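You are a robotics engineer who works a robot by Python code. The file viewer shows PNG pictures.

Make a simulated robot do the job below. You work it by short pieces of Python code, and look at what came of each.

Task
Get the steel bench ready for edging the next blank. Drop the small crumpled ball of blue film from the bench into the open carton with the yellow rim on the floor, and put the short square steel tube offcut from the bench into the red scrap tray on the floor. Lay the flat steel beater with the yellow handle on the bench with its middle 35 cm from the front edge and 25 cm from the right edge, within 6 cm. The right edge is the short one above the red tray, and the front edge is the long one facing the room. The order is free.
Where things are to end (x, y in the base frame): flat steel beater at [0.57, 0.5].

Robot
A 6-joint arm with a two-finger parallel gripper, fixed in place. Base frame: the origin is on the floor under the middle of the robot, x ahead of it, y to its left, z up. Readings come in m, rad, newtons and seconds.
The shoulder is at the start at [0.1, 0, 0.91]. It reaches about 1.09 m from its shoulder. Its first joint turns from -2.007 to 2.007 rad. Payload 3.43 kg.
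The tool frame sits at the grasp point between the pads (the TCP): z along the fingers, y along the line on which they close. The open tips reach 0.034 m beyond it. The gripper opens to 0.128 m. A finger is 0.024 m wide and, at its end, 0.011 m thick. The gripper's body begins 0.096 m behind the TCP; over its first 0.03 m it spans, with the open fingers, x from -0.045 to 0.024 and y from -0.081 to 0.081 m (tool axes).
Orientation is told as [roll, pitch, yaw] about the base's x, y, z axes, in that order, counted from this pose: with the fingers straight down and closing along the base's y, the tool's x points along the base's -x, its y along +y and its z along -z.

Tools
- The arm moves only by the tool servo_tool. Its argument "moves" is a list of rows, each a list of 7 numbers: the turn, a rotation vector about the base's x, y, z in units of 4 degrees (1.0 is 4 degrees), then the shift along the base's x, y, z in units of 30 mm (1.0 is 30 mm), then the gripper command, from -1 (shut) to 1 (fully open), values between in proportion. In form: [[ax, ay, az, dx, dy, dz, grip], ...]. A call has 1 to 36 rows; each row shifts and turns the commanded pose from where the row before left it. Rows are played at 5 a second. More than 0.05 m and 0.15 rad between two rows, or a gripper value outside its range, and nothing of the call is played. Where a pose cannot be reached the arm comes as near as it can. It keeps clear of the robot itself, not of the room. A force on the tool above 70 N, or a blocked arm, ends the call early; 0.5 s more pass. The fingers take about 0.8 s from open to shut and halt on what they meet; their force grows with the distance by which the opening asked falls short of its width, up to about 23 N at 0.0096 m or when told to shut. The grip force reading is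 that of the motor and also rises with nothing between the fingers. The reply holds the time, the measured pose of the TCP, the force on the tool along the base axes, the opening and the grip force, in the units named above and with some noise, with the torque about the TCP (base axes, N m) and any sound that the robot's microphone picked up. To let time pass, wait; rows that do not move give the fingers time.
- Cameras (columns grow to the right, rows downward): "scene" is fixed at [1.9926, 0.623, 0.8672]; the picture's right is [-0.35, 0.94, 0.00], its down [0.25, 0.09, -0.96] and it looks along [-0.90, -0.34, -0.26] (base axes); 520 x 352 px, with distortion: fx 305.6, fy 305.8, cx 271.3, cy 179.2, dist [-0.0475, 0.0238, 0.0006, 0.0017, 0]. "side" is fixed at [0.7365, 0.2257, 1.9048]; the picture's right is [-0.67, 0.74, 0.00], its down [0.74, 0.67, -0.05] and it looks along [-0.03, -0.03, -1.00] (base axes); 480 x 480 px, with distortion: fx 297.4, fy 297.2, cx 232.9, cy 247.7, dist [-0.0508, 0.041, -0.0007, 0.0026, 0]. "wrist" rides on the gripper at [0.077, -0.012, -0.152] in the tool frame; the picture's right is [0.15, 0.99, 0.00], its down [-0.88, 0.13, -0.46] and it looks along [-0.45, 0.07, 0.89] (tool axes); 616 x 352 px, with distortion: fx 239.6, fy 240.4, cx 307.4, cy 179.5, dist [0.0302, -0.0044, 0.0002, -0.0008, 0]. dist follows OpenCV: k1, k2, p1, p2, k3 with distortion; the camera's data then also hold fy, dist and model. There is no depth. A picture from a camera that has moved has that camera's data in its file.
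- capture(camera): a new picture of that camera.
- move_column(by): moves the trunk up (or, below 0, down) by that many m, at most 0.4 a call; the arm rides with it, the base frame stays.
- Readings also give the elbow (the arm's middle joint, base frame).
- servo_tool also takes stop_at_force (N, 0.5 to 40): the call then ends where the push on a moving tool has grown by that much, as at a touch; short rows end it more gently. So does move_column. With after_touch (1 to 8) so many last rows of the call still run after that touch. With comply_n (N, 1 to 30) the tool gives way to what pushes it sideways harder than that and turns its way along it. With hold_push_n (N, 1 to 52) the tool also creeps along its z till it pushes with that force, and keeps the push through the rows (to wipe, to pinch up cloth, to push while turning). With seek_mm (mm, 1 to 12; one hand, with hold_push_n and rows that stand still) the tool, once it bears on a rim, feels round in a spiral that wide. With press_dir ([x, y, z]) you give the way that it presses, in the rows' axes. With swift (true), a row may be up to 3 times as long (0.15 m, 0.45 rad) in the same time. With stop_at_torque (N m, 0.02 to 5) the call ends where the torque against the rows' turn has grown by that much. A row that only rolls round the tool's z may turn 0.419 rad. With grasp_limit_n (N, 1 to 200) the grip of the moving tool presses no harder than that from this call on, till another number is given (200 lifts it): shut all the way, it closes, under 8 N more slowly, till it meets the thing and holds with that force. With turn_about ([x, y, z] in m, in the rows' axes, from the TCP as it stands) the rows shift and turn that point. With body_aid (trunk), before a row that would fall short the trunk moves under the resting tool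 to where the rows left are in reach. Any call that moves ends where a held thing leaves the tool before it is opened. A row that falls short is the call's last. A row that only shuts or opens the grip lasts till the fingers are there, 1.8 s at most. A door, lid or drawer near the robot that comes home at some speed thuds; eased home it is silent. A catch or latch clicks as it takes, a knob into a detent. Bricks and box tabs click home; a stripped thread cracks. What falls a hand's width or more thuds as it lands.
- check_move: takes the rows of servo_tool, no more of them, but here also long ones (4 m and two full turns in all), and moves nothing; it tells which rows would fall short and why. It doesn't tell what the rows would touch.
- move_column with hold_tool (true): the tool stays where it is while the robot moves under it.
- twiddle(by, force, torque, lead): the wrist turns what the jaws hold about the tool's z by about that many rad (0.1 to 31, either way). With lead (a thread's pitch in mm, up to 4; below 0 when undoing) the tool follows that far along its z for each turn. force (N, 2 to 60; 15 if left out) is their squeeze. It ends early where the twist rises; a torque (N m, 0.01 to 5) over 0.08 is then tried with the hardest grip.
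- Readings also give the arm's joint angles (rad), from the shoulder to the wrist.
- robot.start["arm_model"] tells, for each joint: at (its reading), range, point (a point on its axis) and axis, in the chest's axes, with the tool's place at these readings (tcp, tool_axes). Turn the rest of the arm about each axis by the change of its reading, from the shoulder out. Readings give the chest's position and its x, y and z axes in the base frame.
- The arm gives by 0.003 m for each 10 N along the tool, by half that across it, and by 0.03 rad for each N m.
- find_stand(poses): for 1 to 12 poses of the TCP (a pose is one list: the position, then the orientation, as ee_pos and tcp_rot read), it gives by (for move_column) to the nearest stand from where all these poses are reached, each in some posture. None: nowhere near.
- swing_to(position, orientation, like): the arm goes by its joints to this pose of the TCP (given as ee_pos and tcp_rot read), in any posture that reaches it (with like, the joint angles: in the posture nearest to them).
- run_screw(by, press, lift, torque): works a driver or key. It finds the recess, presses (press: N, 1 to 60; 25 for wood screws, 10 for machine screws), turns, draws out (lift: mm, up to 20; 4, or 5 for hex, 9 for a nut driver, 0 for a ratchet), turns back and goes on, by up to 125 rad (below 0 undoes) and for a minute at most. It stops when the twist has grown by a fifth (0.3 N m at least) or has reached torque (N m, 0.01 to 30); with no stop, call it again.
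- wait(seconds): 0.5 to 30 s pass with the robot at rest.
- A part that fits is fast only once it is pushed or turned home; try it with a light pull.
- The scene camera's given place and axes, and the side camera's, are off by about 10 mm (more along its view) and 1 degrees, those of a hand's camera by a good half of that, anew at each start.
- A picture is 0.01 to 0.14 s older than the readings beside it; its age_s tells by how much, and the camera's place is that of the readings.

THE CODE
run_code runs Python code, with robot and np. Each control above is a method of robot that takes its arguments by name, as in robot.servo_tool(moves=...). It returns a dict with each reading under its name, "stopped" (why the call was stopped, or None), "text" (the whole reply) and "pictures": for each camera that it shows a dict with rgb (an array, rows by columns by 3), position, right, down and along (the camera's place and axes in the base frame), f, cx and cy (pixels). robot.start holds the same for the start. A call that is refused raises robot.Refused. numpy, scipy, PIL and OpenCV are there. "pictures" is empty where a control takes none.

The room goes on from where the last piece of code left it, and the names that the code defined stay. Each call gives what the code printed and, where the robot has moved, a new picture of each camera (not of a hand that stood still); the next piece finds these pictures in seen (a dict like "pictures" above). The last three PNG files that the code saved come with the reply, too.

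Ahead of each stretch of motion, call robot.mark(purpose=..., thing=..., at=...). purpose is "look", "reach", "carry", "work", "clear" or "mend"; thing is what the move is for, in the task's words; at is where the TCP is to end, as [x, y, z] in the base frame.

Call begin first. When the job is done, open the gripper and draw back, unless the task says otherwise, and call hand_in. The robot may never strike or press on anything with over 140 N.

Request:
begin()

```text
The code runs in /workdir/runs/start0.
t: 0.0
ee_pos: [0.4212, -0.3719, 0.9755]
tcp_rot: [0.0, 0.0, 0.0]
contact_force: [0.3, -1.0, 0.2]
moment: [-0.03, 0.01, 0.01]
width: 0.1281
grip_force: 0.1
joint angles: [0.86, 0.096, 0.0, 1.806, 0.0, 1.239, -0.86]
elbow: [0.1517, -0.0622, 1.324]
trunk travel left (down, up): [-0.425, 0.365]
chest position: [0.0996, -0.0001, 0.9098]
chest axes: [[1.0, 0.0004, 0.0], [-0.0004, 1.0, 0.0], [0.0, 0.0, 1.0]]
at 0 s; pictures: scene, wrist, side
```

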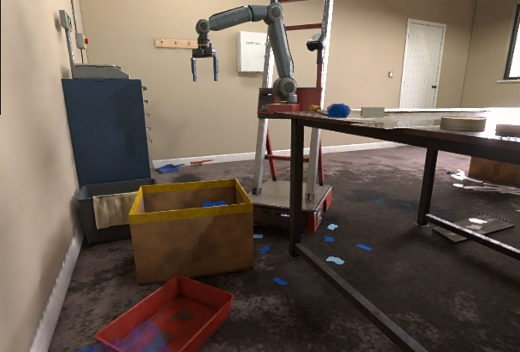

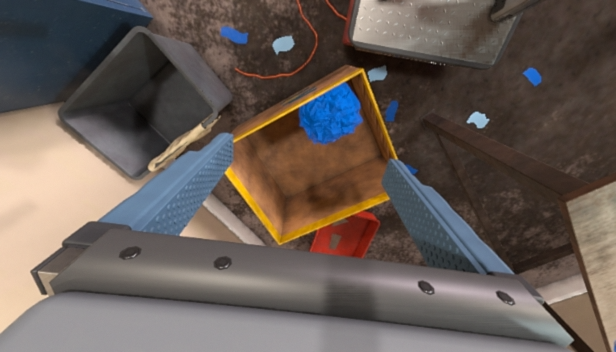

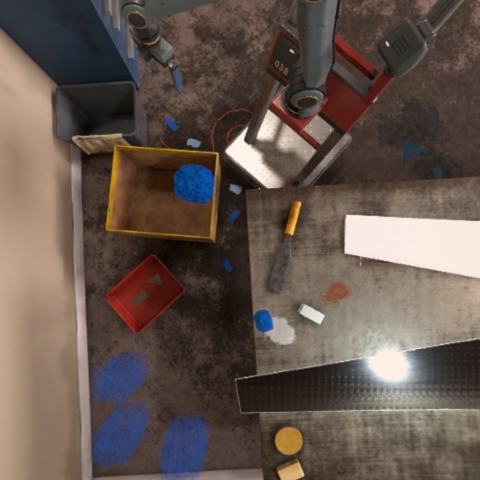

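```python
import cv2, pprint
from PIL import Image
S=robot.start
for k,v in S.items():
    if k!='pictures': print(k, v)
for k,p in S['pictures'].items():
    print(k,{a:b for a,b in p.items() if a!='rgb'})
def save(p,name,box=None,s=3):
    im=p['rgb'] if isinstance(p,dict) else p
    im=Image.fromarray(np.asarray(im).astype(np.uint8))
    if box: im=im.crop(box)
    im=im.resize((int(im.width*s),int(im.height*s)),Image.BICUBIC); im.save(name)
P=S['pictures']
save(P['side'],'a.png',None,2.5)
save(P['side'],'b.png',(230,170,390,370),6)
save(P['scene'],'c.png',(260,70,520,170),5)
```

```text
stopped None
text t: 0.0
ee_pos: [0.4212, -0.3719, 0.9755]
tcp_rot: [0.0, 0.0, 0.0]
contact_force: [0.3, -1.0, 0.2]
moment: [-0.03, 0.01, 0.01]
width: 0.1281
grip_force: 0.1
joint angles: [0.86, 0.096, 0.0, 1.806, 0.0, 1.239, -0.86]
elbow: [0.1517, -0.0622, 1.324]
trunk travel left (down, up): [-0.425, 0.365]
chest position: [0.0996, -0.0001, 0.9098]
chest axes: [[1.0, 0.0004, 0.0], [-0.0004, 1.0, 0.0], [0.0, 0.0, 1.0]]
t 0.0
ee_pos [0.4212, -0.3719, 0.9755]
tcp_rot [0.0, 0.0, 0.0]
contact_force [0.3, -1.0, 0.2]
moment [-0.03, 0.01, 0.01]
width 0.1281
grip_force 0.1
joint angles [0.86, 0.096, 0.0, 1.806, 0.0, 1.239, -0.86]
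elbow [0.1517, -0.0622, 1.324]
trunk travel left (down, up) [-0.425, 0.365]
chest position [0.0996, -0.0001, 0.9098]
chest axes [[1.0, 0.0004, 0.0], [-0.0004, 1.0, 0.0], [0.0, 0.0, 1.0]]
arm_model {'at': [0.85975, 0.09582, 0.0, 1.80676, 0.0, 1.23918, -0.8601], 'range': [[-1.95477, 1.95477], [-0.31416, 2.70526], [0.0, 0.0], [0.03491, 2.56563], [-2.86234, 2.86234], [-2.00713, 2.00713], [-3.00197, 3.00197]], 'point': [[0.0, 0.0, -0.0999], [0.0, 0.0, 0.0001], [0.0078, -0.0091, 0.1255], [0.0528, -0.0613, 0.4142], [0.1445, -0.1677, 0.4093], [0.3207, -0.3723, 0.3162], [0.3207, -0.3723, 0.2462]], 'axis': [[0.0, 0.0, -1.0], [0.7576, 0.6527, 0.0], [0.0, 0.0, 0.0], [0.7576, 0.6527, 0.0], [0.6171, -0.7163, -0.3257], [0.7576, 0.6527, -0.0001], [-0.0001, 0.0, -1.0]], 'slides': [False, False, False, False, False, False, False], 'tcp': [0.3207, -0.3723, 0.0652], 'tool_axes': [[-1.0, -0.0004, 0.0001], [-0.0004, 1.0, 0.0], [-0.0001, 0.0, -1.0]]}
scene {'position': array([1.9926, 0.623 , 0.8672]), 'right': array([-0.3532,  0.9355,  0.    ]), 'down': array([ 0.2457,  0.0927, -0.9649]), 'along': array([-0.9027, -0.3408, -0.2626]), 'f': 305.6, 'cx': 271.3, 'cy': 179.2, 'fy': 305.8, 'dist': array([-0.0475,  0.0238,  0.0006,  0.0017,  0.    ]), 'model': 'radial', 'age_s': 0.042}
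wrist {'position': array([ 0.3429, -0.3833,  1.1275]), 'right': array([-0.1467,  0.9892,  0.001 ]), 'down': array([0.8804, 0.1301, 0.456 ]), 'along': array([ 0.4509,  0.0678, -0.89  ]), 'f': 239.6, 'cx': 307.4, 'cy': 179.5, 'fy': 240.4, 'dist': array([ 0.0302, -0.0044,  0.0002, -0.0008,  0.    ]), 'model': 'radial', 'age_s': 0.031}
side {'position': array([0.7365, 0.2257, 1.9048]), 'right': array([-0.6674,  0.7447,  0.    ]), 'down': array([ 0.7439,  0.6666, -0.0464]), 'along': array([-0.0346, -0.031 , -0.9989]), 'f': 297.4, 'cx': 232.9, 'cy': 247.7, 'fy': 297.2, 'dist': array([-0.0508,  0.041 , -0.0007,  0.0026,  0.    ]), 'model': 'radial', 'age_s': 0.023}
at 0 s; pictures: a.png, b.png, c.png
```

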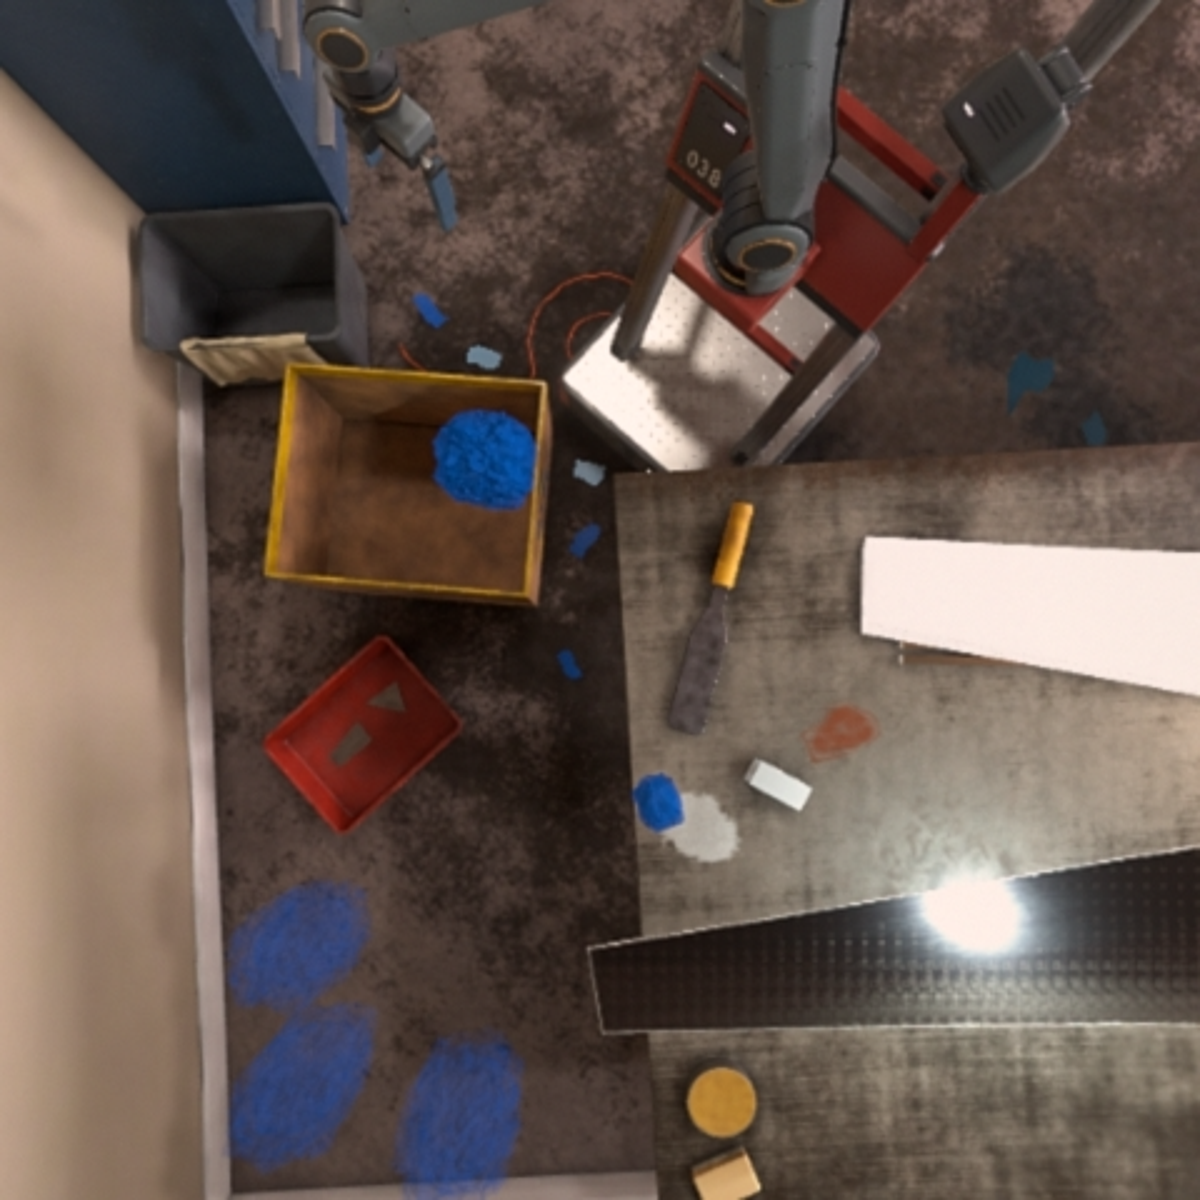

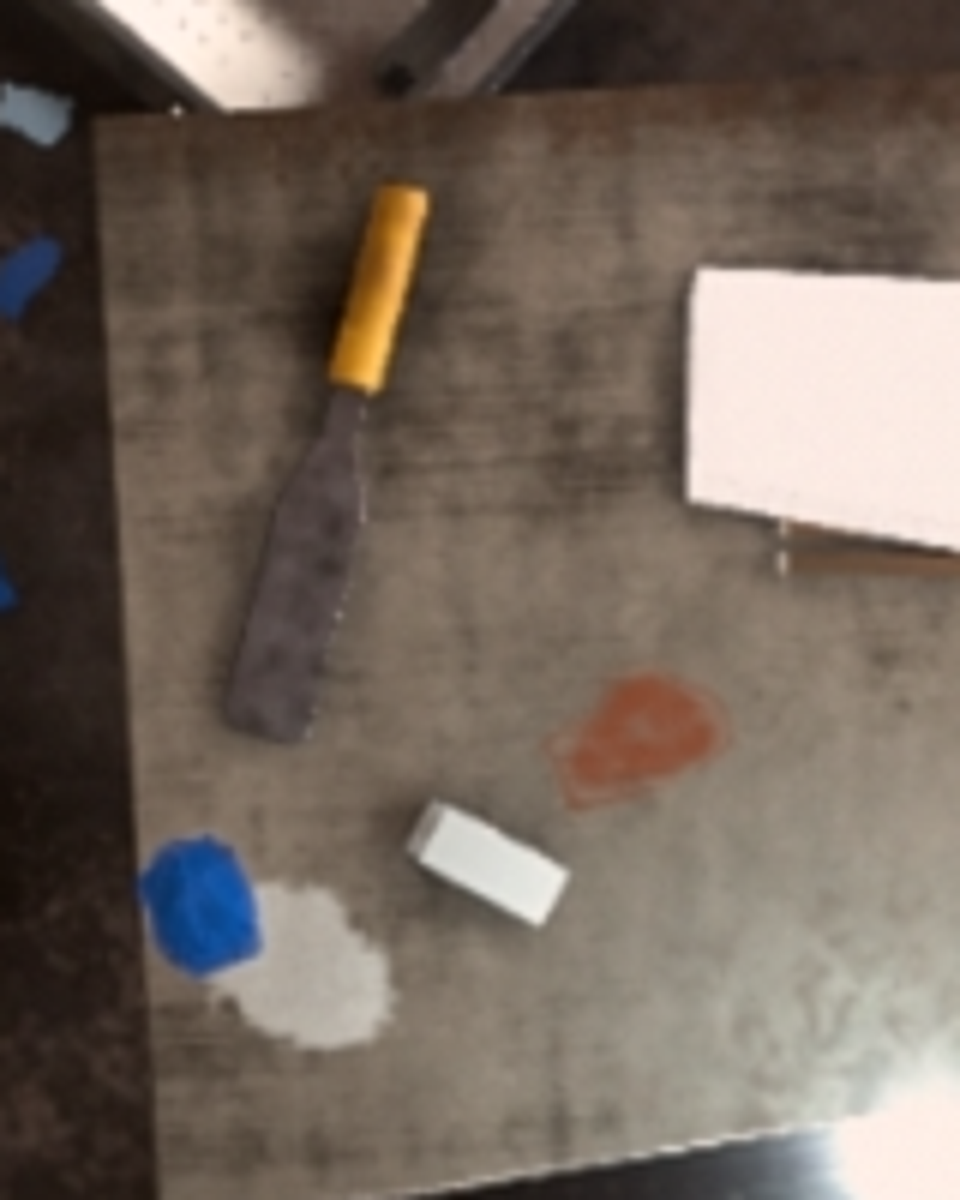

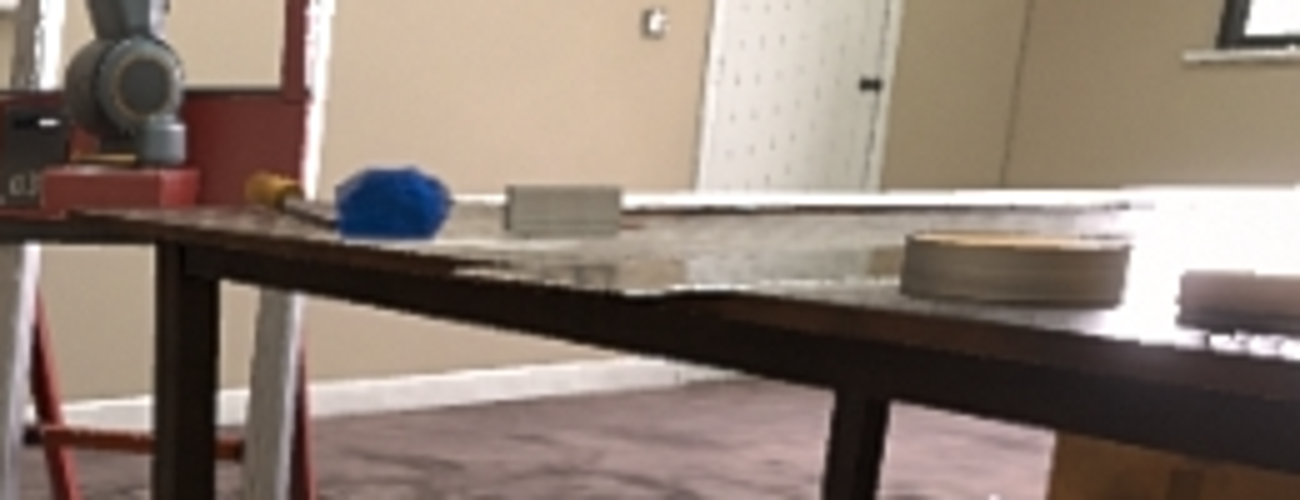

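```python
def K(p): return np.array([[p['f'],0,p['cx']],[0,p.get('fy',p['f']),p['cy']],[0,0,1.]])
def Rm(p): return np.array([p['right'],p['down'],p['along']],float)
def ray(p,u,v):
    x=cv2.undistortPoints(np.array([[[u,v]]],float),K(p),np.array(p['dist'],float))[0,0]
    d=Rm(p).T@np.array([x[0],x[1],1]); return np.array(p['position'],float),d/np.linalg.norm(d)
def onz(p,u,v,z):
    o,d=ray(p,u,v); return o+d*(z-o[2])/d[2]
def proj(p,X):
    X=np.atleast_2d(np.array(X,float)); c=(Rm(p)@(X-p['position']).T).T
    return cv2.projectPoints(c,np.zeros(3),np.zeros(3),K(p),np.array(p['dist'],float))[0][:,0]
def tri(*obs):
    A=np.zeros((3,3));b=np.zeros(3);rs=[]
    for p,u,v in obs:
        o,d=ray(p,u,v);M=np.eye(3)-np.outer(d,d);A+=M;b+=M@o;rs.append((o,M))
    X=np.linalg.solve(A,b); return X,[float(np.linalg.norm(M@(X-o))) for o,M in rs]
np.set_printoptions(precision=4,suppress=True)
sd,sc,wr=P['side'],P['scene'],P['wrist']
B=lambda x,y:(230+x/6-.5,170+y/6-.5)
C=lambda x,y:(260+x/5-.5,70+y/5-.5)
A_=lambda x,y:(x/2.5-.5,y/2.5-.5)
print('corner',tri((sd,*B(95,117)),(sc,*C(72,211))))
print('ball',tri((sd,*B(201,905)),(sc,*C(393,204))))
print('tube top',tri((sd,*B(494,865)),(sc,*C(564,186))))
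print('handle',tri((sd,*B(381,288)),(sc,*C(275,190))))
print('tape',tri((sd,*A_(722,1102)),(sc,*C(1017,238))))
save(sc,'a.png',(80,160,280,352),5)
save(wr,'b.png',None,2)
save(sd,'c.png',(90,130,240,340),5)
```

```text
corner (array([0.5012, 0.0758, 0.7909]), [0.0017200541027951083, 0.0017200541027951593])
ball (array([0.823 , 0.4478, 0.8175]), [0.0016720493000059204, 0.0016720493000059772])
tube top (array([0.6871, 0.5613, 0.8286]), [0.001300051660147084, 0.001300051660147188])
handle (array([0.4682, 0.2793, 0.8139]), [0.003285371538060955, 0.0032853715380608416])
tape (array([1.0844, 0.8038, 0.8182]), [8.841591673600583e-05, 8.841591673595021e-05])
at 0 s; pictures: a.png, b.png, c.png
```

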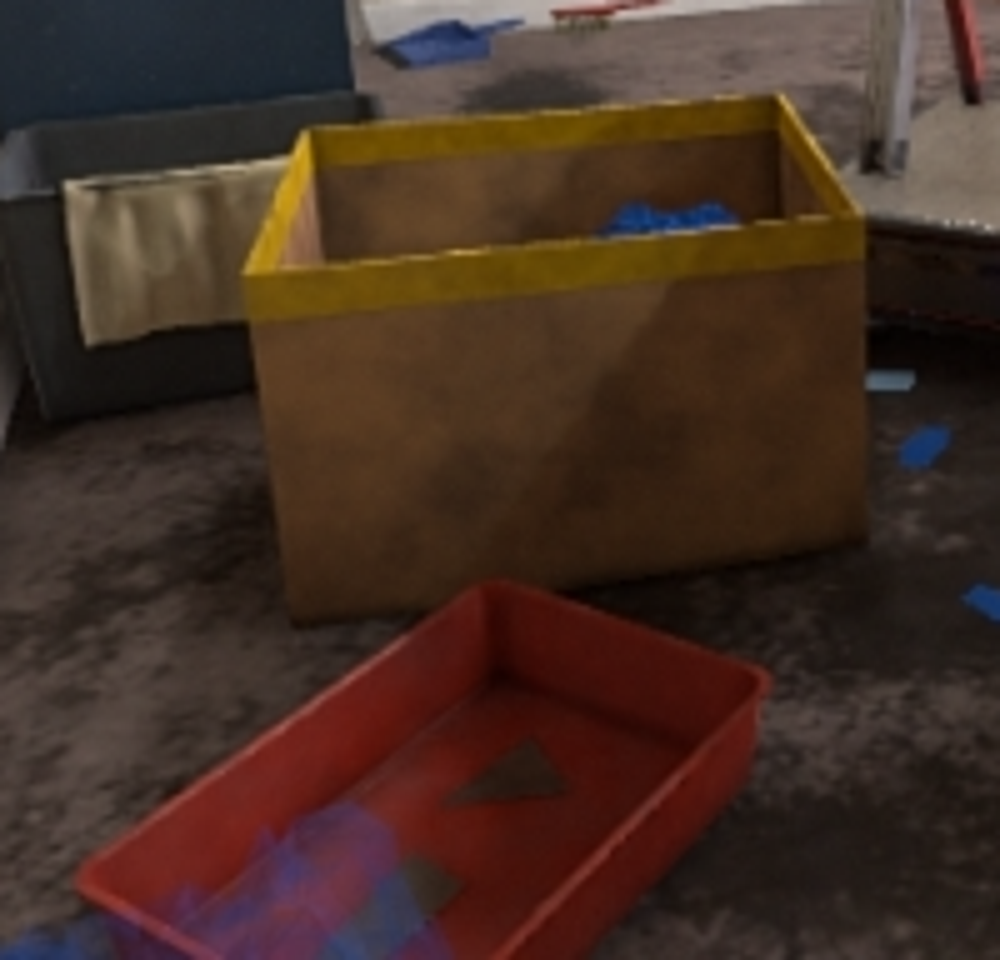

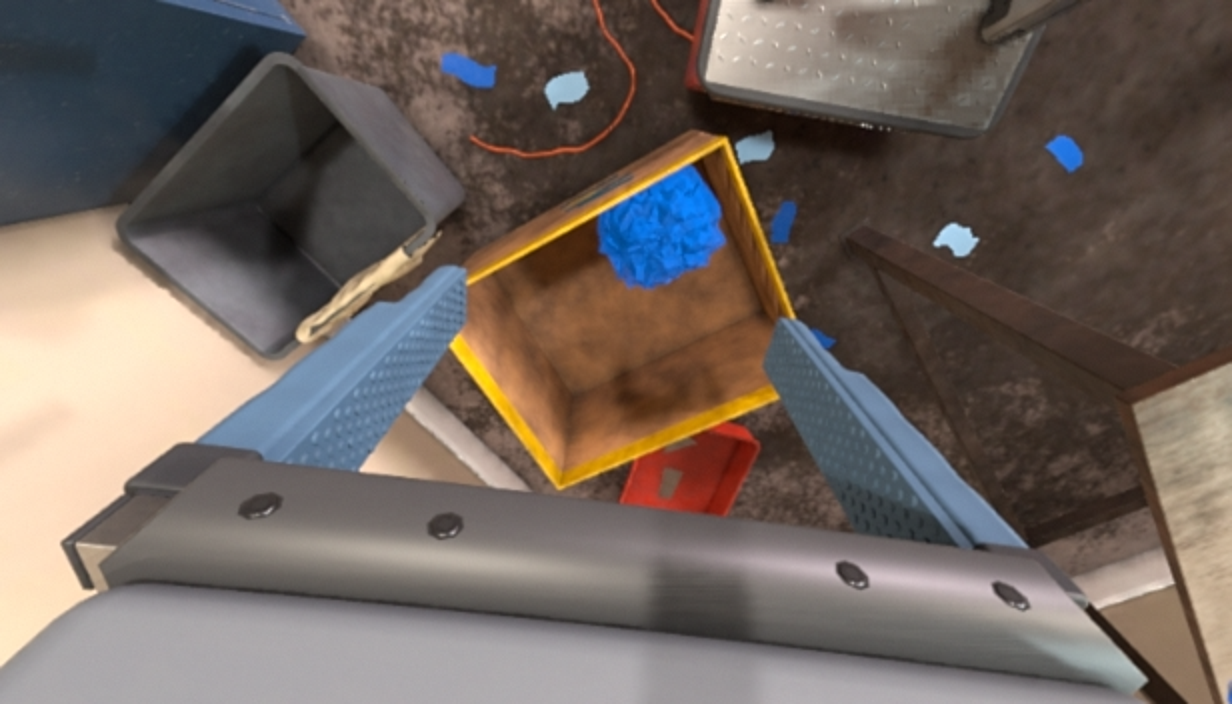

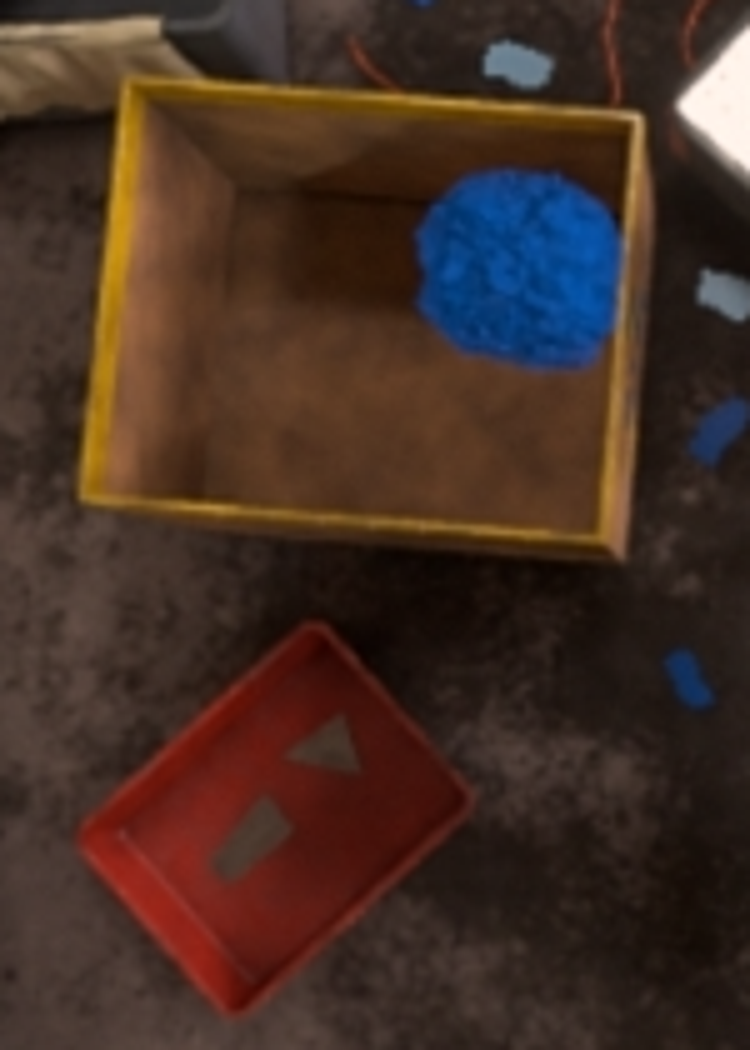

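```python
D=lambda x,y:(90+x/5-.5,130+y/5-.5)
E=lambda x,y:(80+x/5-.5,160+y/5-.5)
W=lambda x,y:(x/2-.5,y/2-.5)
for n,a,b in [('cTL',(125,78),(303,130)),('cTR',(642,115),(782,95)),('cBR',(612,545),(862,215)),('cBL',(82,500),(246,274)),('tT',(316,621),(487,580)),('tR',(475,797),(770,677)),('tL',(78,840),(78,880))]:
    print(n,tri((sd,*D(*a)),(sc,*E(*b))))
print('cTR w',tri((sd,*D(642,115)),(wr,*W(725,139))),tri((sc,*E(782,95)),(wr,*W(725,139))))
print('cBL w',tri((sd,*D(82,500)),(wr,*W(560,487))),tri((sc,*E(246,274)),(wr,*W(560,487))))
print('corner w',tri((sd,*B(95,117)),(wr,*W(1127,398))),tri((sc,*C(72,211)),(wr,*W(1127,398))))
print('tB',onz(sd,*D(233,1018),0.12))
zb=0.79
for n,a,z in [('corner',(95,117),zb),('front',(955,72),zb),('right',(160,1195),zb),('h0',(405,186),zb+.015),('h1',(356,388),zb+.015),('tip',(265,738),zb),('tipL',(226,722),zb),('tipR',(305,742),zb),('t1',(442,803),.829),('t2',(570,873),.829),('t3',(541,927),.829),('t4',(416,857),.829),('ballL',(142,890),.82),('ballR',(261,925),.82),('ballT',(205,835),.82),('ballB',(203,975),.82),('sheet1',(695,268),zb+.01),('sheet2',(688,498),zb+.01)]:
    print(n,onz(sd,*B(*a),z))
```

```text
cTL (array([ 0.7015, -0.6597,  0.3759]), [0.0069009896272330335, 0.006900989627233063])
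cTR (array([ 0.3655, -0.2195,  0.3757]), [0.00507604339737663, 0.005076043397376549])
cBR (array([0.7244, 0.0558, 0.373 ]), [0.010534155932083136, 0.010534155932083166])
cBL (array([ 1.0603, -0.3857,  0.373 ]), [0.006511345387920539, 0.006511345387920508])
tT (array([ 1.0322, -0.1773,  0.1032]), [0.008629522683200075, 0.008629522683200231])
tR (array([1.0584, 0.1132, 0.0987]), [0.005224209464836382, 0.005224209464836261])
tL (array([ 1.4256, -0.2132,  0.1018]), [0.006506469947319977, 0.006506469947319983])
cTR w (array([ 0.356 , -0.2204,  0.3529]), [0.0022446477878565797, 0.002244647787856596]) (array([ 0.3554, -0.2267,  0.3739]), [0.003368976646463662, 0.00336897664646382])
cBL w (array([ 1.0646, -0.3961,  0.3331]), [0.00036580479289120816, 0.00036580479289115595]) (array([ 1.0446, -0.4016,  0.3637]), [0.007876325283790982, 0.007876325283790998])
corner w (array([0.4957, 0.0755, 0.7731]), [0.0011670589683970797, 0.001167058968397029]) (array([0.489 , 0.0659, 0.7869]), [0.00482436084353397, 0.004824360843533978])
tB [1.4441 0.08   0.12  ]
corner [0.5004 0.0773 0.79  ]
front [0.1118 0.4652 0.79  ]
right [0.9756 0.5552 0.79  ]
h0 [0.4071 0.2519 0.805 ]
h1 [0.5224 0.3126 0.805 ]
tip [0.7212 0.4161 0.79  ]
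tipL [0.7299 0.3914 0.79  ]
tipR [0.7064 0.4363 0.79  ]
t1 [0.68   0.5146 0.829 ]
t2 [0.6602 0.5999 0.829 ]
t3 [0.6961 0.6082 0.829 ]
t4 [0.7146 0.5243 0.829 ]
ballL [0.8396 0.4164 0.82  ]
ballR [0.8075 0.484  0.82  ]
ballT [0.7895 0.4228 0.82  ]
ballB [0.8532 0.4779 0.82  ]
sheet1 [0.3227 0.4215 0.8   ]
sheet2 [0.4348 0.5124 0.8   ]
at 0 s; pictures: none, as the robot has not moved
```

```python
def avg(cam,n=6):
    ps=[robot.capture(camera=cam)['pictures'][cam] for i in range(n)]
    p=dict(ps[-1]); p['rgb']=np.mean([q['rgb'].astype(float) for q in ps],0); return p
sd0,sc0,wr0=avg('side'),avg('scene'),avg('wrist',3)
g=lambda p,k=0.65:(255*(np.clip(p['rgb'],0,255)/255)**k)
save(g(sc0),'a.png',(170,0,390,110),6)
save(g(sc0),'b.png',(230,100,410,300),6)
save(g(sd0),'c.png',(100,0,360,130),5)
```

```text
at 0 s; pictures: a.png, b.png, c.png
```

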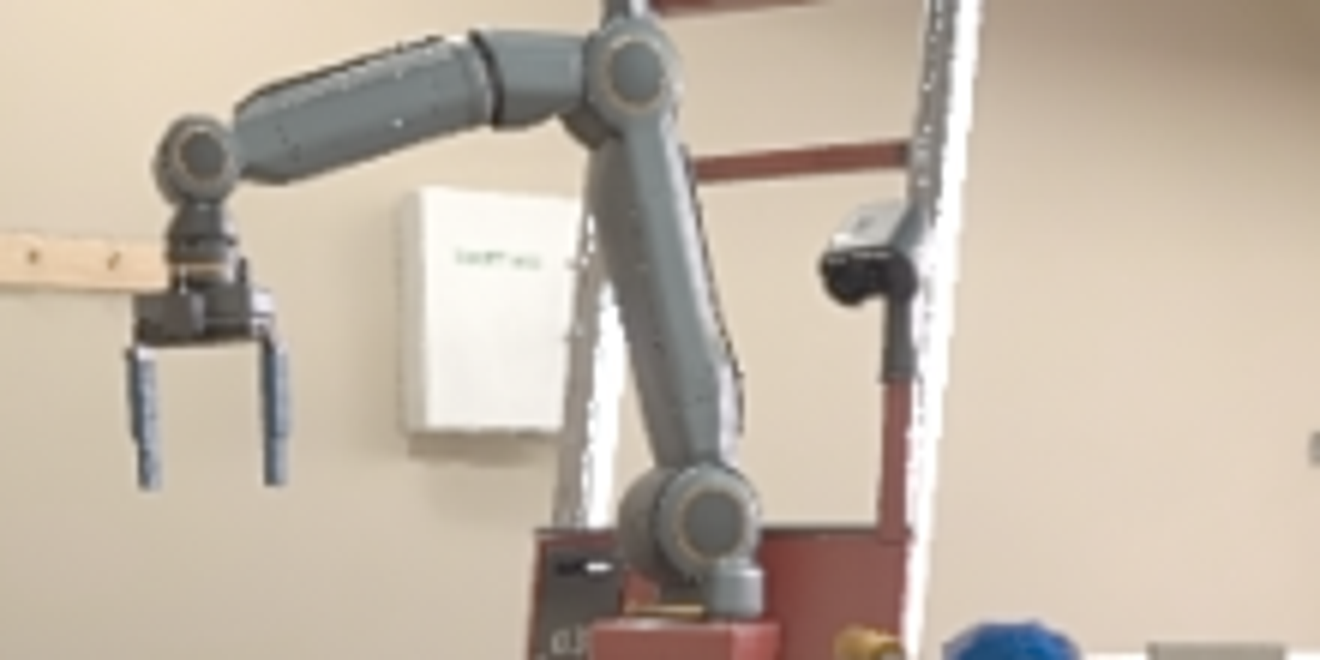

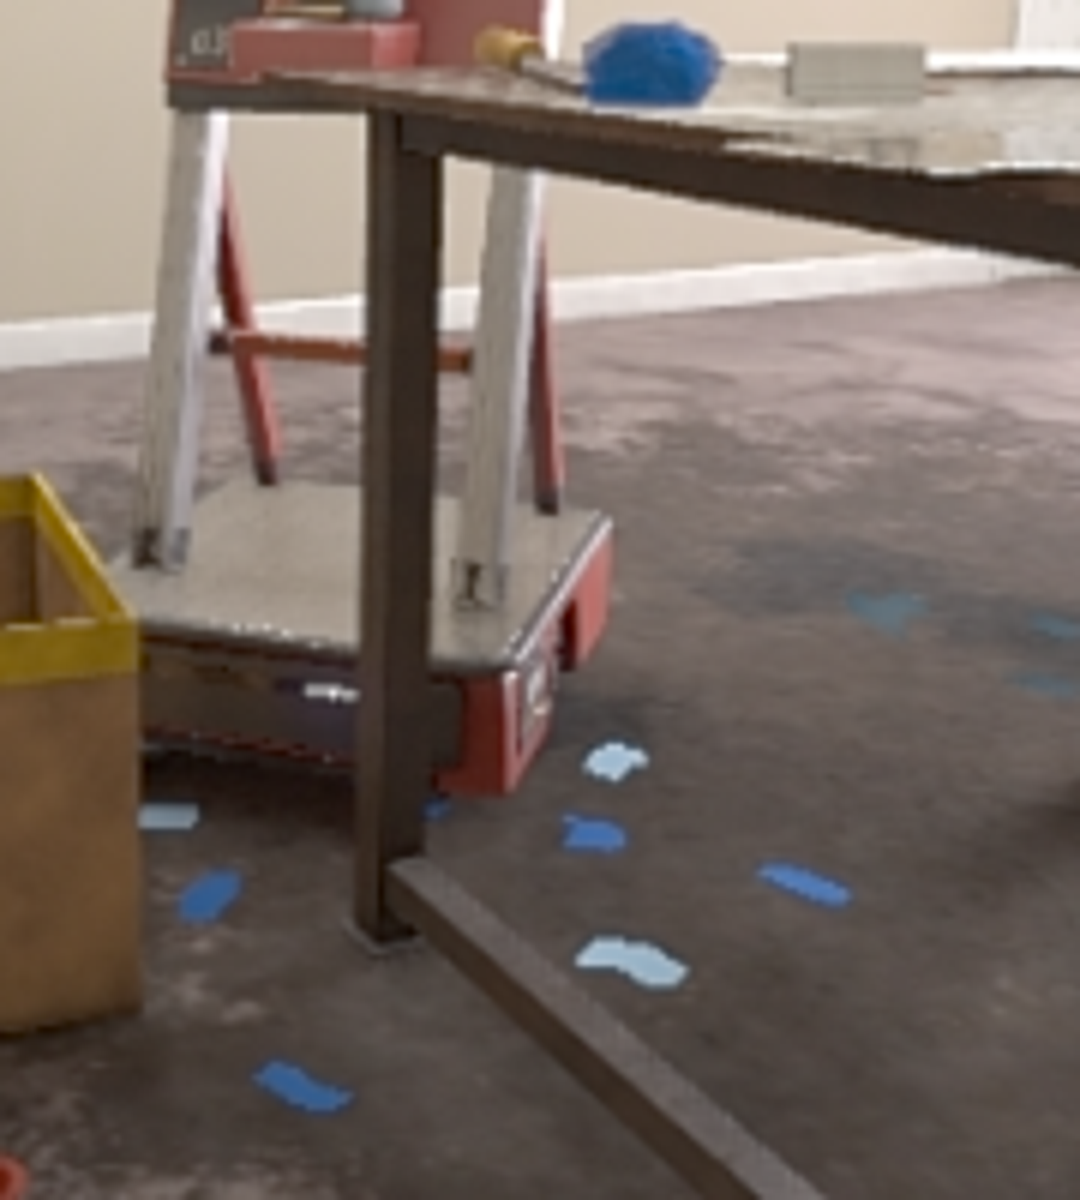

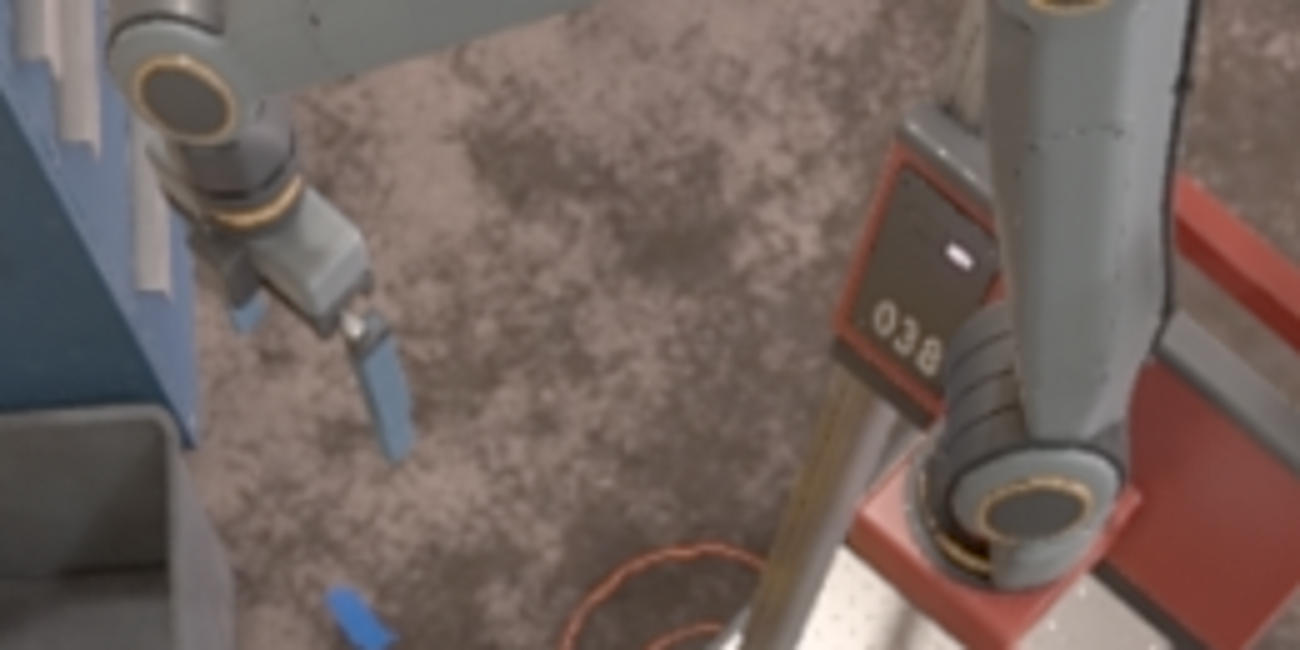

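```python
from scipy.optimize import least_squares, minimize
from scipy.spatial.transform import Rotation as Ro
R0=np.diag([-1.,1,-1])
def toolR(rpy): return Ro.from_euler('xyz',rpy).as_matrix()@R0
def corr(p,c,Rt=None):
    q=dict(p); dp=np.array(c[:3]); dr=np.array(c[3:])
    if Rt is not None: dp=Rt@dp; dr=Rt@dr
    M=Ro.from_rotvec(dr).as_matrix()
    q['position']=np.array(p['position'])+dp
    for k in('right','down','along'): q[k]=M@np.array(p[k])
    return q
sa=lambda x,y:(170+x/6-.5,y/6-.5)
sb=lambda x,y:(230+x/6-.5,100+y/6-.5)
dc=lambda x,y:(100+x/5-.5,y/5-.5)
cams={'sd':(sd,0,None),'sc':(sc,1,None),'w0':(wr,2,toolR([0,0,0]))}
ax2=np.array([0.7576,0.6527,0])
# name: (obs, prior)
pts={
'f+':([('sc',sa(277,485)),('sd',dc(400,455))],('fix',[0.4212,-0.3024,0.9415])),
'f-':([('sc',sa(150,488)),('sd',dc(246,326))],('fix',[0.4212,-0.4414,0.9415])),
'shc':([('sc',sa(712,517)),('sd',dc(1037,512))],('line',[0.0996,0,0.91],ax2)),
'wrc':([('sc',sa(201,156)),('sd',dc(185,98))],('line',[0.4212,-0.3719,1.2265],ax2)),
'elc':([('sc',sa(636,68)),('sd',dc(1068,-12))],('line',[0.1517,-0.0622,1.324],ax2)),
's1':([('sd',A_(589,472)),('w0',W(755,147)),('sc',sb(163,817))],('z',0.001)),
's2':([('sd',A_(585,540)),('w0',W(783,221)),('sc',sb(211,895))],('z',0.001)),
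's3':([('sd',A_(569,664)),('sc',sb(303,1088))],('z',0.001)),
's4':([('sd',A_(428,310)),('w0',W(468,70))],('z',0.001)),
's5':([('sd',A_(484,357)),('w0',W(567,89))],('z',0.001)),
's6':([('sc',sb(632,962)),('w0',W(956,239))],('z',0.001)),
's7':([('sc',sb(805,884)),('w0',W(1065,152))],('z',0.001)),
'cTL':([('sd',D(125,78)),('sc',E(303,130))],None),
'cTR':([('sd',D(642,115)),('sc',E(782,95)),('w0',W(725,139))],None),
'cBR':([('sd',D(612,545)),('sc',E(862,215))],None),
'cBL':([('sd',D(82,500)),('sc',E(246,274)),('w0',W(560,487))],None),
'tT':([('sd',D(316,621)),('sc',E(487,580))],None),
'tR':([('sd',D(475,797)),('sc',E(770,677)),('w0',W(759,445))],None),
'tL':([('sd',D(78,840)),('sc',E(78,880))],None),
'corner':([('sd',B(95,117)),('sc',sb(262,74)),('w0',W(1130,402))],None),
'ball':([('sd',B(201,905)),('sc',C(393,204))],None),
'tubetop':([('sd',B(494,865)),('sc',C(564,186))],None),
'tape':([('sd',A_(722,1102)),('sc',C(1017,238))],None),
}
def BA(pts,verbose=True):
    names=list(pts)
    X0=[tri(*[(cams[c][0],*uv) for c,uv in pts[n][0]])[0] for n in names]
    def res(x):
        cs=x[:18].reshape(3,6); X=x[18:].reshape(-1,3); r=[]
        for i,(sp,sr) in enumerate([(.008,.012),(.008,.012),(.004,.007)]):
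            r+=list(cs[i,:3]/sp)+list(cs[i,3:]/sr)
        cc={k:corr(p,cs[i],Rt) for k,(p,i,Rt) in cams.items()}
        for n,Xi in zip(names,X):
            ob,pr=pts[n]
            for c,uv in ob: r+=list((proj(cc[c],Xi)[0]-uv)/(0.6 if c in('sd','sc') else 1.0))
            if pr:
                if pr[0]=='fix': r+=list((Xi-pr[1])/.002)
                if pr[0]=='z': r.append((Xi[2]-pr[1])/.002)
                if pr[0]=='line':
                    d=Xi-pr[1]; r+=list((d-pr[2]*(d@pr[2]))/.002)
        return np.array(r)
    s=least_squares(res,np.r_[np.zeros(18),np.ravel(X0)],loss='soft_l1')
    cs=s.x[:18].reshape(3,6); X=dict(zip(names,s.x[18:].reshape(-1,3)))
    if verbose:
        print(cs,s.cost)
        cc={k:corr(p,cs[i],Rt) for k,(p,i,Rt) in cams.items()}
        for n in names: print(n,X[n],[(c,round(float(np.linalg.norm(proj(cc[c],X[n])[0]-uv)),1)) for c,uv in pts[n][0]])
    return cs,X
cs,X=BA(pts)
sdc,scc=corr(sd0,cs[0]),corr(sc0,cs[1])
print('leg',[onz(scc,*sb(*a),0) for a in[(355,925),(378,945),(420,935)]], onz(corr(wr,cs[2],R0),*W(850,238),0))
```

```text
[[-0.0023 -0.0034  0.0101 -0.0014 -0.0015 -0.0086]
 [-0.0013 -0.0014 -0.0009  0.0017 -0.0069 -0.0035]
 [ 0.0004 -0.0008 -0.0018  0.0055 -0.0052 -0.0052]] 12.434944927790852
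f+ [ 0.4207 -0.301   0.9414] [('sc', 0.2), ('sd', 0.3)]
f- [ 0.4215 -0.4414  0.9418] [('sc', 0.2), ('sd', 0.2)]
shc [0.1497 0.0445 0.9113] [('sc', 0.7), ('sd', 0.7)]
wrc [ 0.4481 -0.348   1.2262] [('sc', 0.0), ('sd', 0.1)]
elc [ 0.2084 -0.0186  1.3229] [('sc', 0.2), ('sd', 0.5)]
s1 [ 0.3695 -0.0844  0.001 ] [('sd', 0.1), ('w0', 0.2), ('sc', 0.0)]
s2 [0.5096 0.0252 0.0009] [('sd', 0.2), ('w0', 0.5), ('sc', 0.1)]
s3 [0.7786 0.2102 0.0008] [('sd', 0.5), ('sc', 0.4)]
s4 [ 0.3231 -0.6941  0.001 ] [('sd', 0.3), ('w0', 0.5)]
s5 [ 0.3227 -0.4952  0.0012] [('sd', 0.3), ('w0', 0.5)]
s6 [0.4904 0.4282 0.0006] [('sc', 0.2), ('w0', 0.2)]
s7 [0.2862 0.5638 0.0008] [('sc', 0.1), ('w0', 0.1)]
cTL [ 0.6897 -0.6736  0.3614] [('sd', 0.1), ('sc', 0.1)]
cTR [ 0.3555 -0.2251  0.3598] [('sd', 0.4), ('sc', 0.1), ('w0', 0.5)]
cBR [0.7222 0.0525 0.3613] [('sd', 1.2), ('sc', 1.0)]
cBL [ 1.0538 -0.3975  0.3611] [('sd', 0.4), ('sc', 0.2), ('w0', 1.1)]
tT [ 1.0301 -0.1859  0.0907] [('sd', 0.5), ('sc', 0.3)]
tR [1.0608 0.1096 0.0898] [('sd', 0.4), ('sc', 0.2), ('w0', 1.2)]
tL [ 1.4253 -0.2241  0.0913] [('sd', 0.2), ('sc', 0.1)]
corner [0.4944 0.0719 0.7786] [('sd', 0.1), ('sc', 0.2), ('w0', 0.1)]
ball [0.8256 0.4486 0.808 ] [('sd', 0.2), ('sc', 0.2)]
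tubetop [0.6886 0.5639 0.8184] [('sd', 0.1), ('sc', 0.1)]
tape [1.094  0.8038 0.8121] [('sd', 0.1), ('sc', 0.1)]
leg [array([0.514 , 0.1732, 0.    ]), array([0.5416, 0.2039, 0.    ]), array([0.5107, 0.2353, 0.    ])] [0.5226 0.1886 0.    ]
at 0 s; pictures: none, as the robot has not moved
```

```python
AM=S['arm_model']; q0=np.array(AM['at']); JP=np.array(AM['point']); JA=np.array(AM['axis']); rng=np.array(AM['range'])
idx=[0,1,3,4,5,6]
def fk(q,h=0.91):
    R=np.eye(3);t=np.zeros(3);fr={}
    for i in idx:
        Ri=Ro.from_rotvec(JA[i]/np.linalg.norm(JA[i])*(q[i]-q0[i])).as_matrix()
        t=t+R@(JP[i]-Ri@JP[i]);R=R@Ri;fr[i]=(R,t+np.array([0.1,0,h]))
    f=lambda i,p:fr[i][0]@p+fr[i][1]
    return dict(tcp=f(6,np.array(AM['tcp'])),R=R@np.array(AM['tool_axes']).T,sh=f(1,JP[1]),el=f(3,JP[3]),fa=f(4,JP[4]),wr=f(5,JP[5]),ax=fr[3][0]@JA[3])
def ik(p,R,h,qi):
    def r(x):
        q=np.zeros(7);q[idx]=x;F=fk(q,h)
        return np.r_[F['tcp']-p,0.3*Ro.from_matrix(F['R']@R.T).as_rotvec()]
    s=least_squares(r,np.clip(np.array(qi)[idx],rng[idx,0]+1e-4,rng[idx,1]-1e-4),bounds=(rng[idx,0],rng[idx,1]))
    q=np.zeros(7);q[idx]=s.x;return q,np.linalg.norm(s.fun)
def oriR(yaw,tilt):  # fingers lean outward toward azimuth yaw by tilt from straight down
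    return Ro.from_euler('z',yaw).as_matrix()@Ro.from_euler('y',-tilt).as_matrix()@R0
def rpy(R): return Ro.from_matrix(R@R0.T).as_euler('xyz')
def segpts(a,b,n=40): return a+(b-a)*np.linspace(0,1,n)[:,None]
cpoly=np.array([X[k] for k in('cTL','cTR','cBR','cBL')]); cpoly[2]=cpoly[1]+cpoly[3]-cpoly[0]
rim=np.vstack([segpts(cpoly[i],cpoly[(i+1)%4],120) for i in range(4)])
e1=np.array([0.705,0.709,0]);e2=np.array([-0.709,0.705,0]);bc=X['corner']
bedge=np.vstack([segpts(bc,bc+e1,200),segpts(bc,bc+e2,200)])
from scipy.spatial.distance import cdist
def clear(q,h):
    F=fk(q,h); out={}
    links={'up':(segpts(F['sh'],F['el']),.06),'elb':(segpts(F['el']-F['ax']*.03,F['el']+F['ax']*.03),.06),'fore':(np.vstack([segpts(F['el'],F['fa']),segpts(F['fa'],F['wr'])]),.05),'hand':(segpts(F['wr'],F['tcp']-F['R'][:,2]*.1),.05),'cam':((F['tcp']+F['R']@np.array([.077,-.012,-.16]))[None],.035)}
    c=min((cdist(p,rim).min()-r,k) for k,(p,r) in links.items()); b=min((cdist(p,bedge).min()-r,k) for k,(p,r) in links.items())
    return (round(c[0],3),c[1]),(round(b[0],3),b[1])
for az in(-4,-2,0,2):
  for r in(1.0,1.02):
    best=None
    for h in(0.49,0.55,0.6,0.65):
      for tl in(40,45,50,55,60):
        a=np.radians(az);t=np.radians(tl)
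        rw=r-0.251*np.sin(t)
        if rw>0.838: continue
        z=h-np.sqrt(0.838**2-rw**2)-0.251*np.cos(t)
        p=np.array([0.1+r*np.cos(a),r*np.sin(a),z])
        q,e=ik(p,oriR(a,t),h,[-a,1.5,0,.5,0,.5,0]); c=clear(q,h)
        if e<.002 and c[0][0]>0.025 and(best is None or z<best[0][2]): best=(p,h,tl,c,q)
    print(az,r,best)
zt=.82
for n,a,z in [('t1',(442,803),zt),('t2',(570,873),zt),('t3',(541,927),zt),('t4',(416,857),zt),('h0',(405,186),.795),('h1',(356,388),.795),('tip',(265,738),.785)]: print(n,onz(sdc,*B(*a),z))
print('black sheet',[onz(sdc,*A_(*a),.785) for a in[(588,948),(603,1033),(1195,848)]])
```

```text
-4 1.0 (array([ 1.0976, -0.0698,  0.2622]), 0.6, 45, ((np.float64(0.067), 'fore'), (np.float64(0.163), 'elb')), array([0.0699, 1.5477, 0.    , 0.4319, 0.    , 0.3767, 0.    ]))
-4 1.02 (array([ 1.1175, -0.0712,  0.2578]), 0.55, 50, ((np.float64(0.049), 'fore'), (np.float64(0.196), 'elb')), array([0.0699, 1.5119, 0.    , 0.432 , 0.    , 0.3252, 0.    ]))
-2 1.0 (array([ 1.0994, -0.0349,  0.2122]), 0.55, 45, ((np.float64(0.032), 'fore'), (np.float64(0.207), 'elb')), array([0.035 , 1.5477, 0.    , 0.4319, 0.    , 0.3767, 0.    ]))
-2 1.02 (array([ 1.1194, -0.0356,  0.2578]), 0.55, 50, ((np.float64(0.056), 'fore'), (np.float64(0.193), 'elb')), array([0.035 , 1.5119, 0.    , 0.432 , 0.    , 0.3252, 0.    ]))
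0 1.0 (array([1.1   , 0.    , 0.2122]), 0.55, 45, ((np.float64(0.039), 'fore'), (np.float64(0.204), 'elb')), array([0.0001, 1.5477, 0.    , 0.4319, 0.    , 0.3767, 0.    ]))
0 1.02 (array([1.12  , 0.    , 0.2578]), 0.55, 50, ((np.float64(0.063), 'fore'), (np.float64(0.19), 'elb')), array([0.0001, 1.5119, 0.    , 0.432 , 0.    , 0.3252, 0.    ]))
2 1.0 (array([1.0994, 0.0349, 0.2122]), 0.55, 45, ((np.float64(0.046), 'fore'), (np.float64(0.202), 'elb')), array([-0.0348,  1.5477,  0.    ,  0.4319,  0.    ,  0.3767,  0.    ]))
2 1.02 (array([1.1194, 0.0356, 0.2578]), 0.55, 50, ((np.float64(0.07), 'fore'), (np.float64(0.187), 'elb')), array([-0.0348,  1.5119,  0.    ,  0.432 ,  0.    ,  0.3252,  0.    ]))
t1 [0.681  0.5151 0.82  ]
t2 [0.6616 0.602  0.82  ]
t3 [0.6981 0.6101 0.82  ]
t4 [0.7163 0.5247 0.82  ]
h0 [0.4009 0.2503 0.795 ]
h1 [0.5188 0.311  0.795 ]
tip [0.7221 0.4137 0.785 ]
black sheet [array([1.0629, 0.5168, 0.785 ]), array([1.1436, 0.6175, 0.785 ]), array([0.3457, 1.1072, 0.785 ])]
at 0 s; pictures: none, as the robot has not moved
```

```python
from scipy.spatial.transform import Slerp, RotationSpline
from scipy.interpolate import PchipInterpolator, CubicSpline
print('tray floor',onz(scc,*E(500,675),.004),onz(scc,*E(692,752),.004))
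cmd={'p':np.array(S['ee_pos']),'R':toolR(S['tcp_rot']),'g':1.0}
last=S
G=lambda w:2*w/0.128-1
def plan(wps,g=None,v=0.042,w=0.12,start=None,gspan=(0,0.7),ease=(True,True)):
    st=start or cmd
    ps=np.array([st['p']]+[a for a,b in wps]); Rs=Ro.from_matrix([st['R']]+[b for a,b in wps])
    seg=np.maximum(np.linalg.norm(np.diff(ps,axis=0),axis=1)/v,(Rs[1:]*Rs[:-1].inv()).magnitude()/w)+1e-6
    u=np.r_[0,np.cumsum(seg)]
    fp=PchipInterpolator(u,ps); fr=Slerp(u,Rs)
    uu=np.linspace(0,u[-1],600); pp=fp(uu); rr=fr(uu)
    ds=np.maximum(np.linalg.norm(np.diff(pp,axis=0),axis=1)/v,(rr[1:]*rr[:-1].inv()).magnitude()/w)+1e-9
    s=np.r_[0,np.cumsum(ds)]; L=s[-1]
    n=1
    while True:
        sp=np.ones(n)
        for i,f in enumerate((.35,.7)):
            if i<n:
                if ease[0]: sp[i]=min(sp[i],f)
                if ease[1]: sp[-1-i]=min(sp[-1-i],f)
        if sp.sum()>=L: break
        n+=1
    ui=np.clip(np.interp(np.cumsum(sp)/sp.sum()*L,s,uu),0,u[-1])
    g1=st['g'] if g is None else g
    fr_=np.clip((np.arange(1,n+1)/n-gspan[0])/(gspan[1]-gspan[0]),0,1)
    return [dict(p=fp(x),R=fr(x).as_matrix(),g=st['g']+(g1-st['g'])*f) for x,f in zip(ui,fr_)]
def rows(path,start=None):
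    a=start or cmd; out=[]
    for b in path:
        out.append([float(x) for x in np.r_[Ro.from_matrix(b['R']@a['R'].T).as_rotvec()/np.radians(4),(b['p']-a['p'])/.03,b['g']]]); a=b
    return out
def hold(n,g,start=None):
    a=start or cmd; return [dict(p=a['p'].copy(),R=a['R'],g=g) for i in range(n)]
def go(path,**kw):
    global last
    r=robot.servo_tool(moves=rows(path),**kw); last=r
    cmd.update(p=path[-1]['p'].copy(),R=path[-1]['R'],g=path[-1]['g'])
    print(r['text']); print('err',np.array(r['ee_pos'])-cmd['p'],Ro.from_matrix(toolR(r['tcp_rot'])@cmd['R'].T).as_rotvec())
    return r
def sim(path,h=None,q=None,every=1):
    h=h or last['chest position'][2]; q=np.array(last['joint angles']) if q is None else q
    for i,b in enumerate(path):
        q,e=ik(b['p'],b['R'],h,q)
        if i%every==0 or i==len(path)-1: print(i,b['p'].round(3),q[idx].round(2),round(e,4),[(float(a),k) for a,k in clear(q,h)])
    return q
ta=np.radians(102.3); tu=np.array([np.cos(ta),np.sin(ta),0]); Z=np.array([0,0,1.])
Rg=oriR(ta,np.radians(45)); pg=np.array([0.6987,0.520,0.82])+0.008*tu
pre=pg-0.06*tu+0.085*Z
path=plan([(pre,Rg)],g=G(0.085))
q=sim(path,every=2); sim(plan([(pg,Rg)],start=path[-1]),q=q)
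print(robot.check_move(moves=rows(path))['text'])
F=fk(q0); im=g(sc0).astype(np.uint8)[0:110,170:390].copy(); im=cv2.resize(im,None,fx=6,fy=6,interpolation=cv2.INTER_CUBIC)
d=F['wr']-F['fa']; d/=np.linalg.norm(d); nn=np.cross(F['ax'],d); nn*=-np.sign(nn[2])
for off,c in((0,(255,0,0)),(.05,(0,255,0))):
    for uv in proj(scc,segpts(F['fa'],F['wr'],15)+nn*off): cv2.circle(im,(int((uv[0]+.5-170)*6),int((uv[1]+.5)*6)),2,c,-1)
Image.fromarray(im).save('a.png')
```

```text
tray floor [ 1.043  -0.1734  0.004 ] [1.0702 0.0391 0.004 ]
0 [ 0.426 -0.359  0.974] [ 0.84  0.08  1.83  0.01  1.24 -0.87] 0.0 [(0.587, 'up'), (0.294, 'up')]
2 [ 0.448 -0.294  0.969] [ 0.75  0.02  1.91  0.09  1.22 -0.93] 0.0 [(0.587, 'up'), (0.294, 'up')]
4 [ 0.474 -0.218  0.963] [ 0.62 -0.02  1.98  0.17  1.21 -0.99] 0.0 [(0.587, 'up'), (0.294, 'up')]
6 [ 0.5   -0.142  0.956] [ 0.48 -0.05  2.03  0.26  1.18 -1.05] 0.0 [(0.587, 'up'), (0.294, 'up')]
8 [ 0.526 -0.066  0.95 ] [ 0.34 -0.04  2.05  0.35  1.14 -1.11] 0.0 [(0.587, 'up'), (0.265, 'hand')]
10 [0.552 0.011 0.943] [ 0.19 -0.    2.05  0.45  1.1  -1.17] 0.0 [(0.587, 'up'), (0.229, 'hand')]
12 [0.579 0.087 0.937] [ 0.05  0.06  2.01  0.54  1.06 -1.26] 0.0 [(0.587, 'up'), (0.208, 'hand')]
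14 [0.605 0.163 0.931] [-0.07  0.15  1.94  0.63  1.03 -1.35] 0.0 [(0.587, 'up'), (0.192, 'hand')]
16 [0.631 0.239 0.924] [-0.18  0.26  1.83  0.71  1.02 -1.46] 0.0 [(0.587, 'up'), (0.178, 'hand')]
18 [0.657 0.315 0.918] [-0.28  0.39  1.69  0.78  1.04 -1.56] 0.0 [(0.587, 'up'), (0.168, 'hand')]
20 [0.683 0.391 0.912] [-0.36  0.54  1.5   0.83  1.08 -1.65] 0.0 [(0.587, 'up'), (0.161, 'hand')]
22 [0.705 0.456 0.906] [-0.42  0.68  1.29  0.85  1.14 -1.7 ] 0.0 [(0.587, 'up'), (0.154, 'cam')]
23 [0.71  0.469 0.905] [-0.43  0.72  1.23  0.85  1.16 -1.7 ] 0.0 [(0.587, 'up'), (0.151, 'cam')]
0 [0.708 0.476 0.895] [-0.44  0.73  1.24  0.86  1.14 -1.71] 0.0 [(0.587, 'up'), (0.141, 'cam')]
1 [0.705 0.489 0.876] [-0.46  0.75  1.24  0.87  1.11 -1.72] 0.0 [(0.587, 'up'), (0.121, 'cam')]
2 [0.701 0.508 0.849] [-0.48  0.79  1.24  0.89  1.07 -1.74] 0.0 [(0.587, 'up'), (0.095, 'cam')]
3 [0.698 0.521 0.83 ] [-0.5   0.82  1.24  0.91  1.04 -1.75] 0.0 [(0.578, 'cam'), (0.078, 'cam')]
4 [0.697 0.528 0.82 ] [-0.51  0.83  1.24  0.91  1.03 -1.76] 0.0 [(0.573, 'cam'), (0.07, 'cam')]
every row is in reach
at 0 s; pictures: scene, wrist, side, a.png
```

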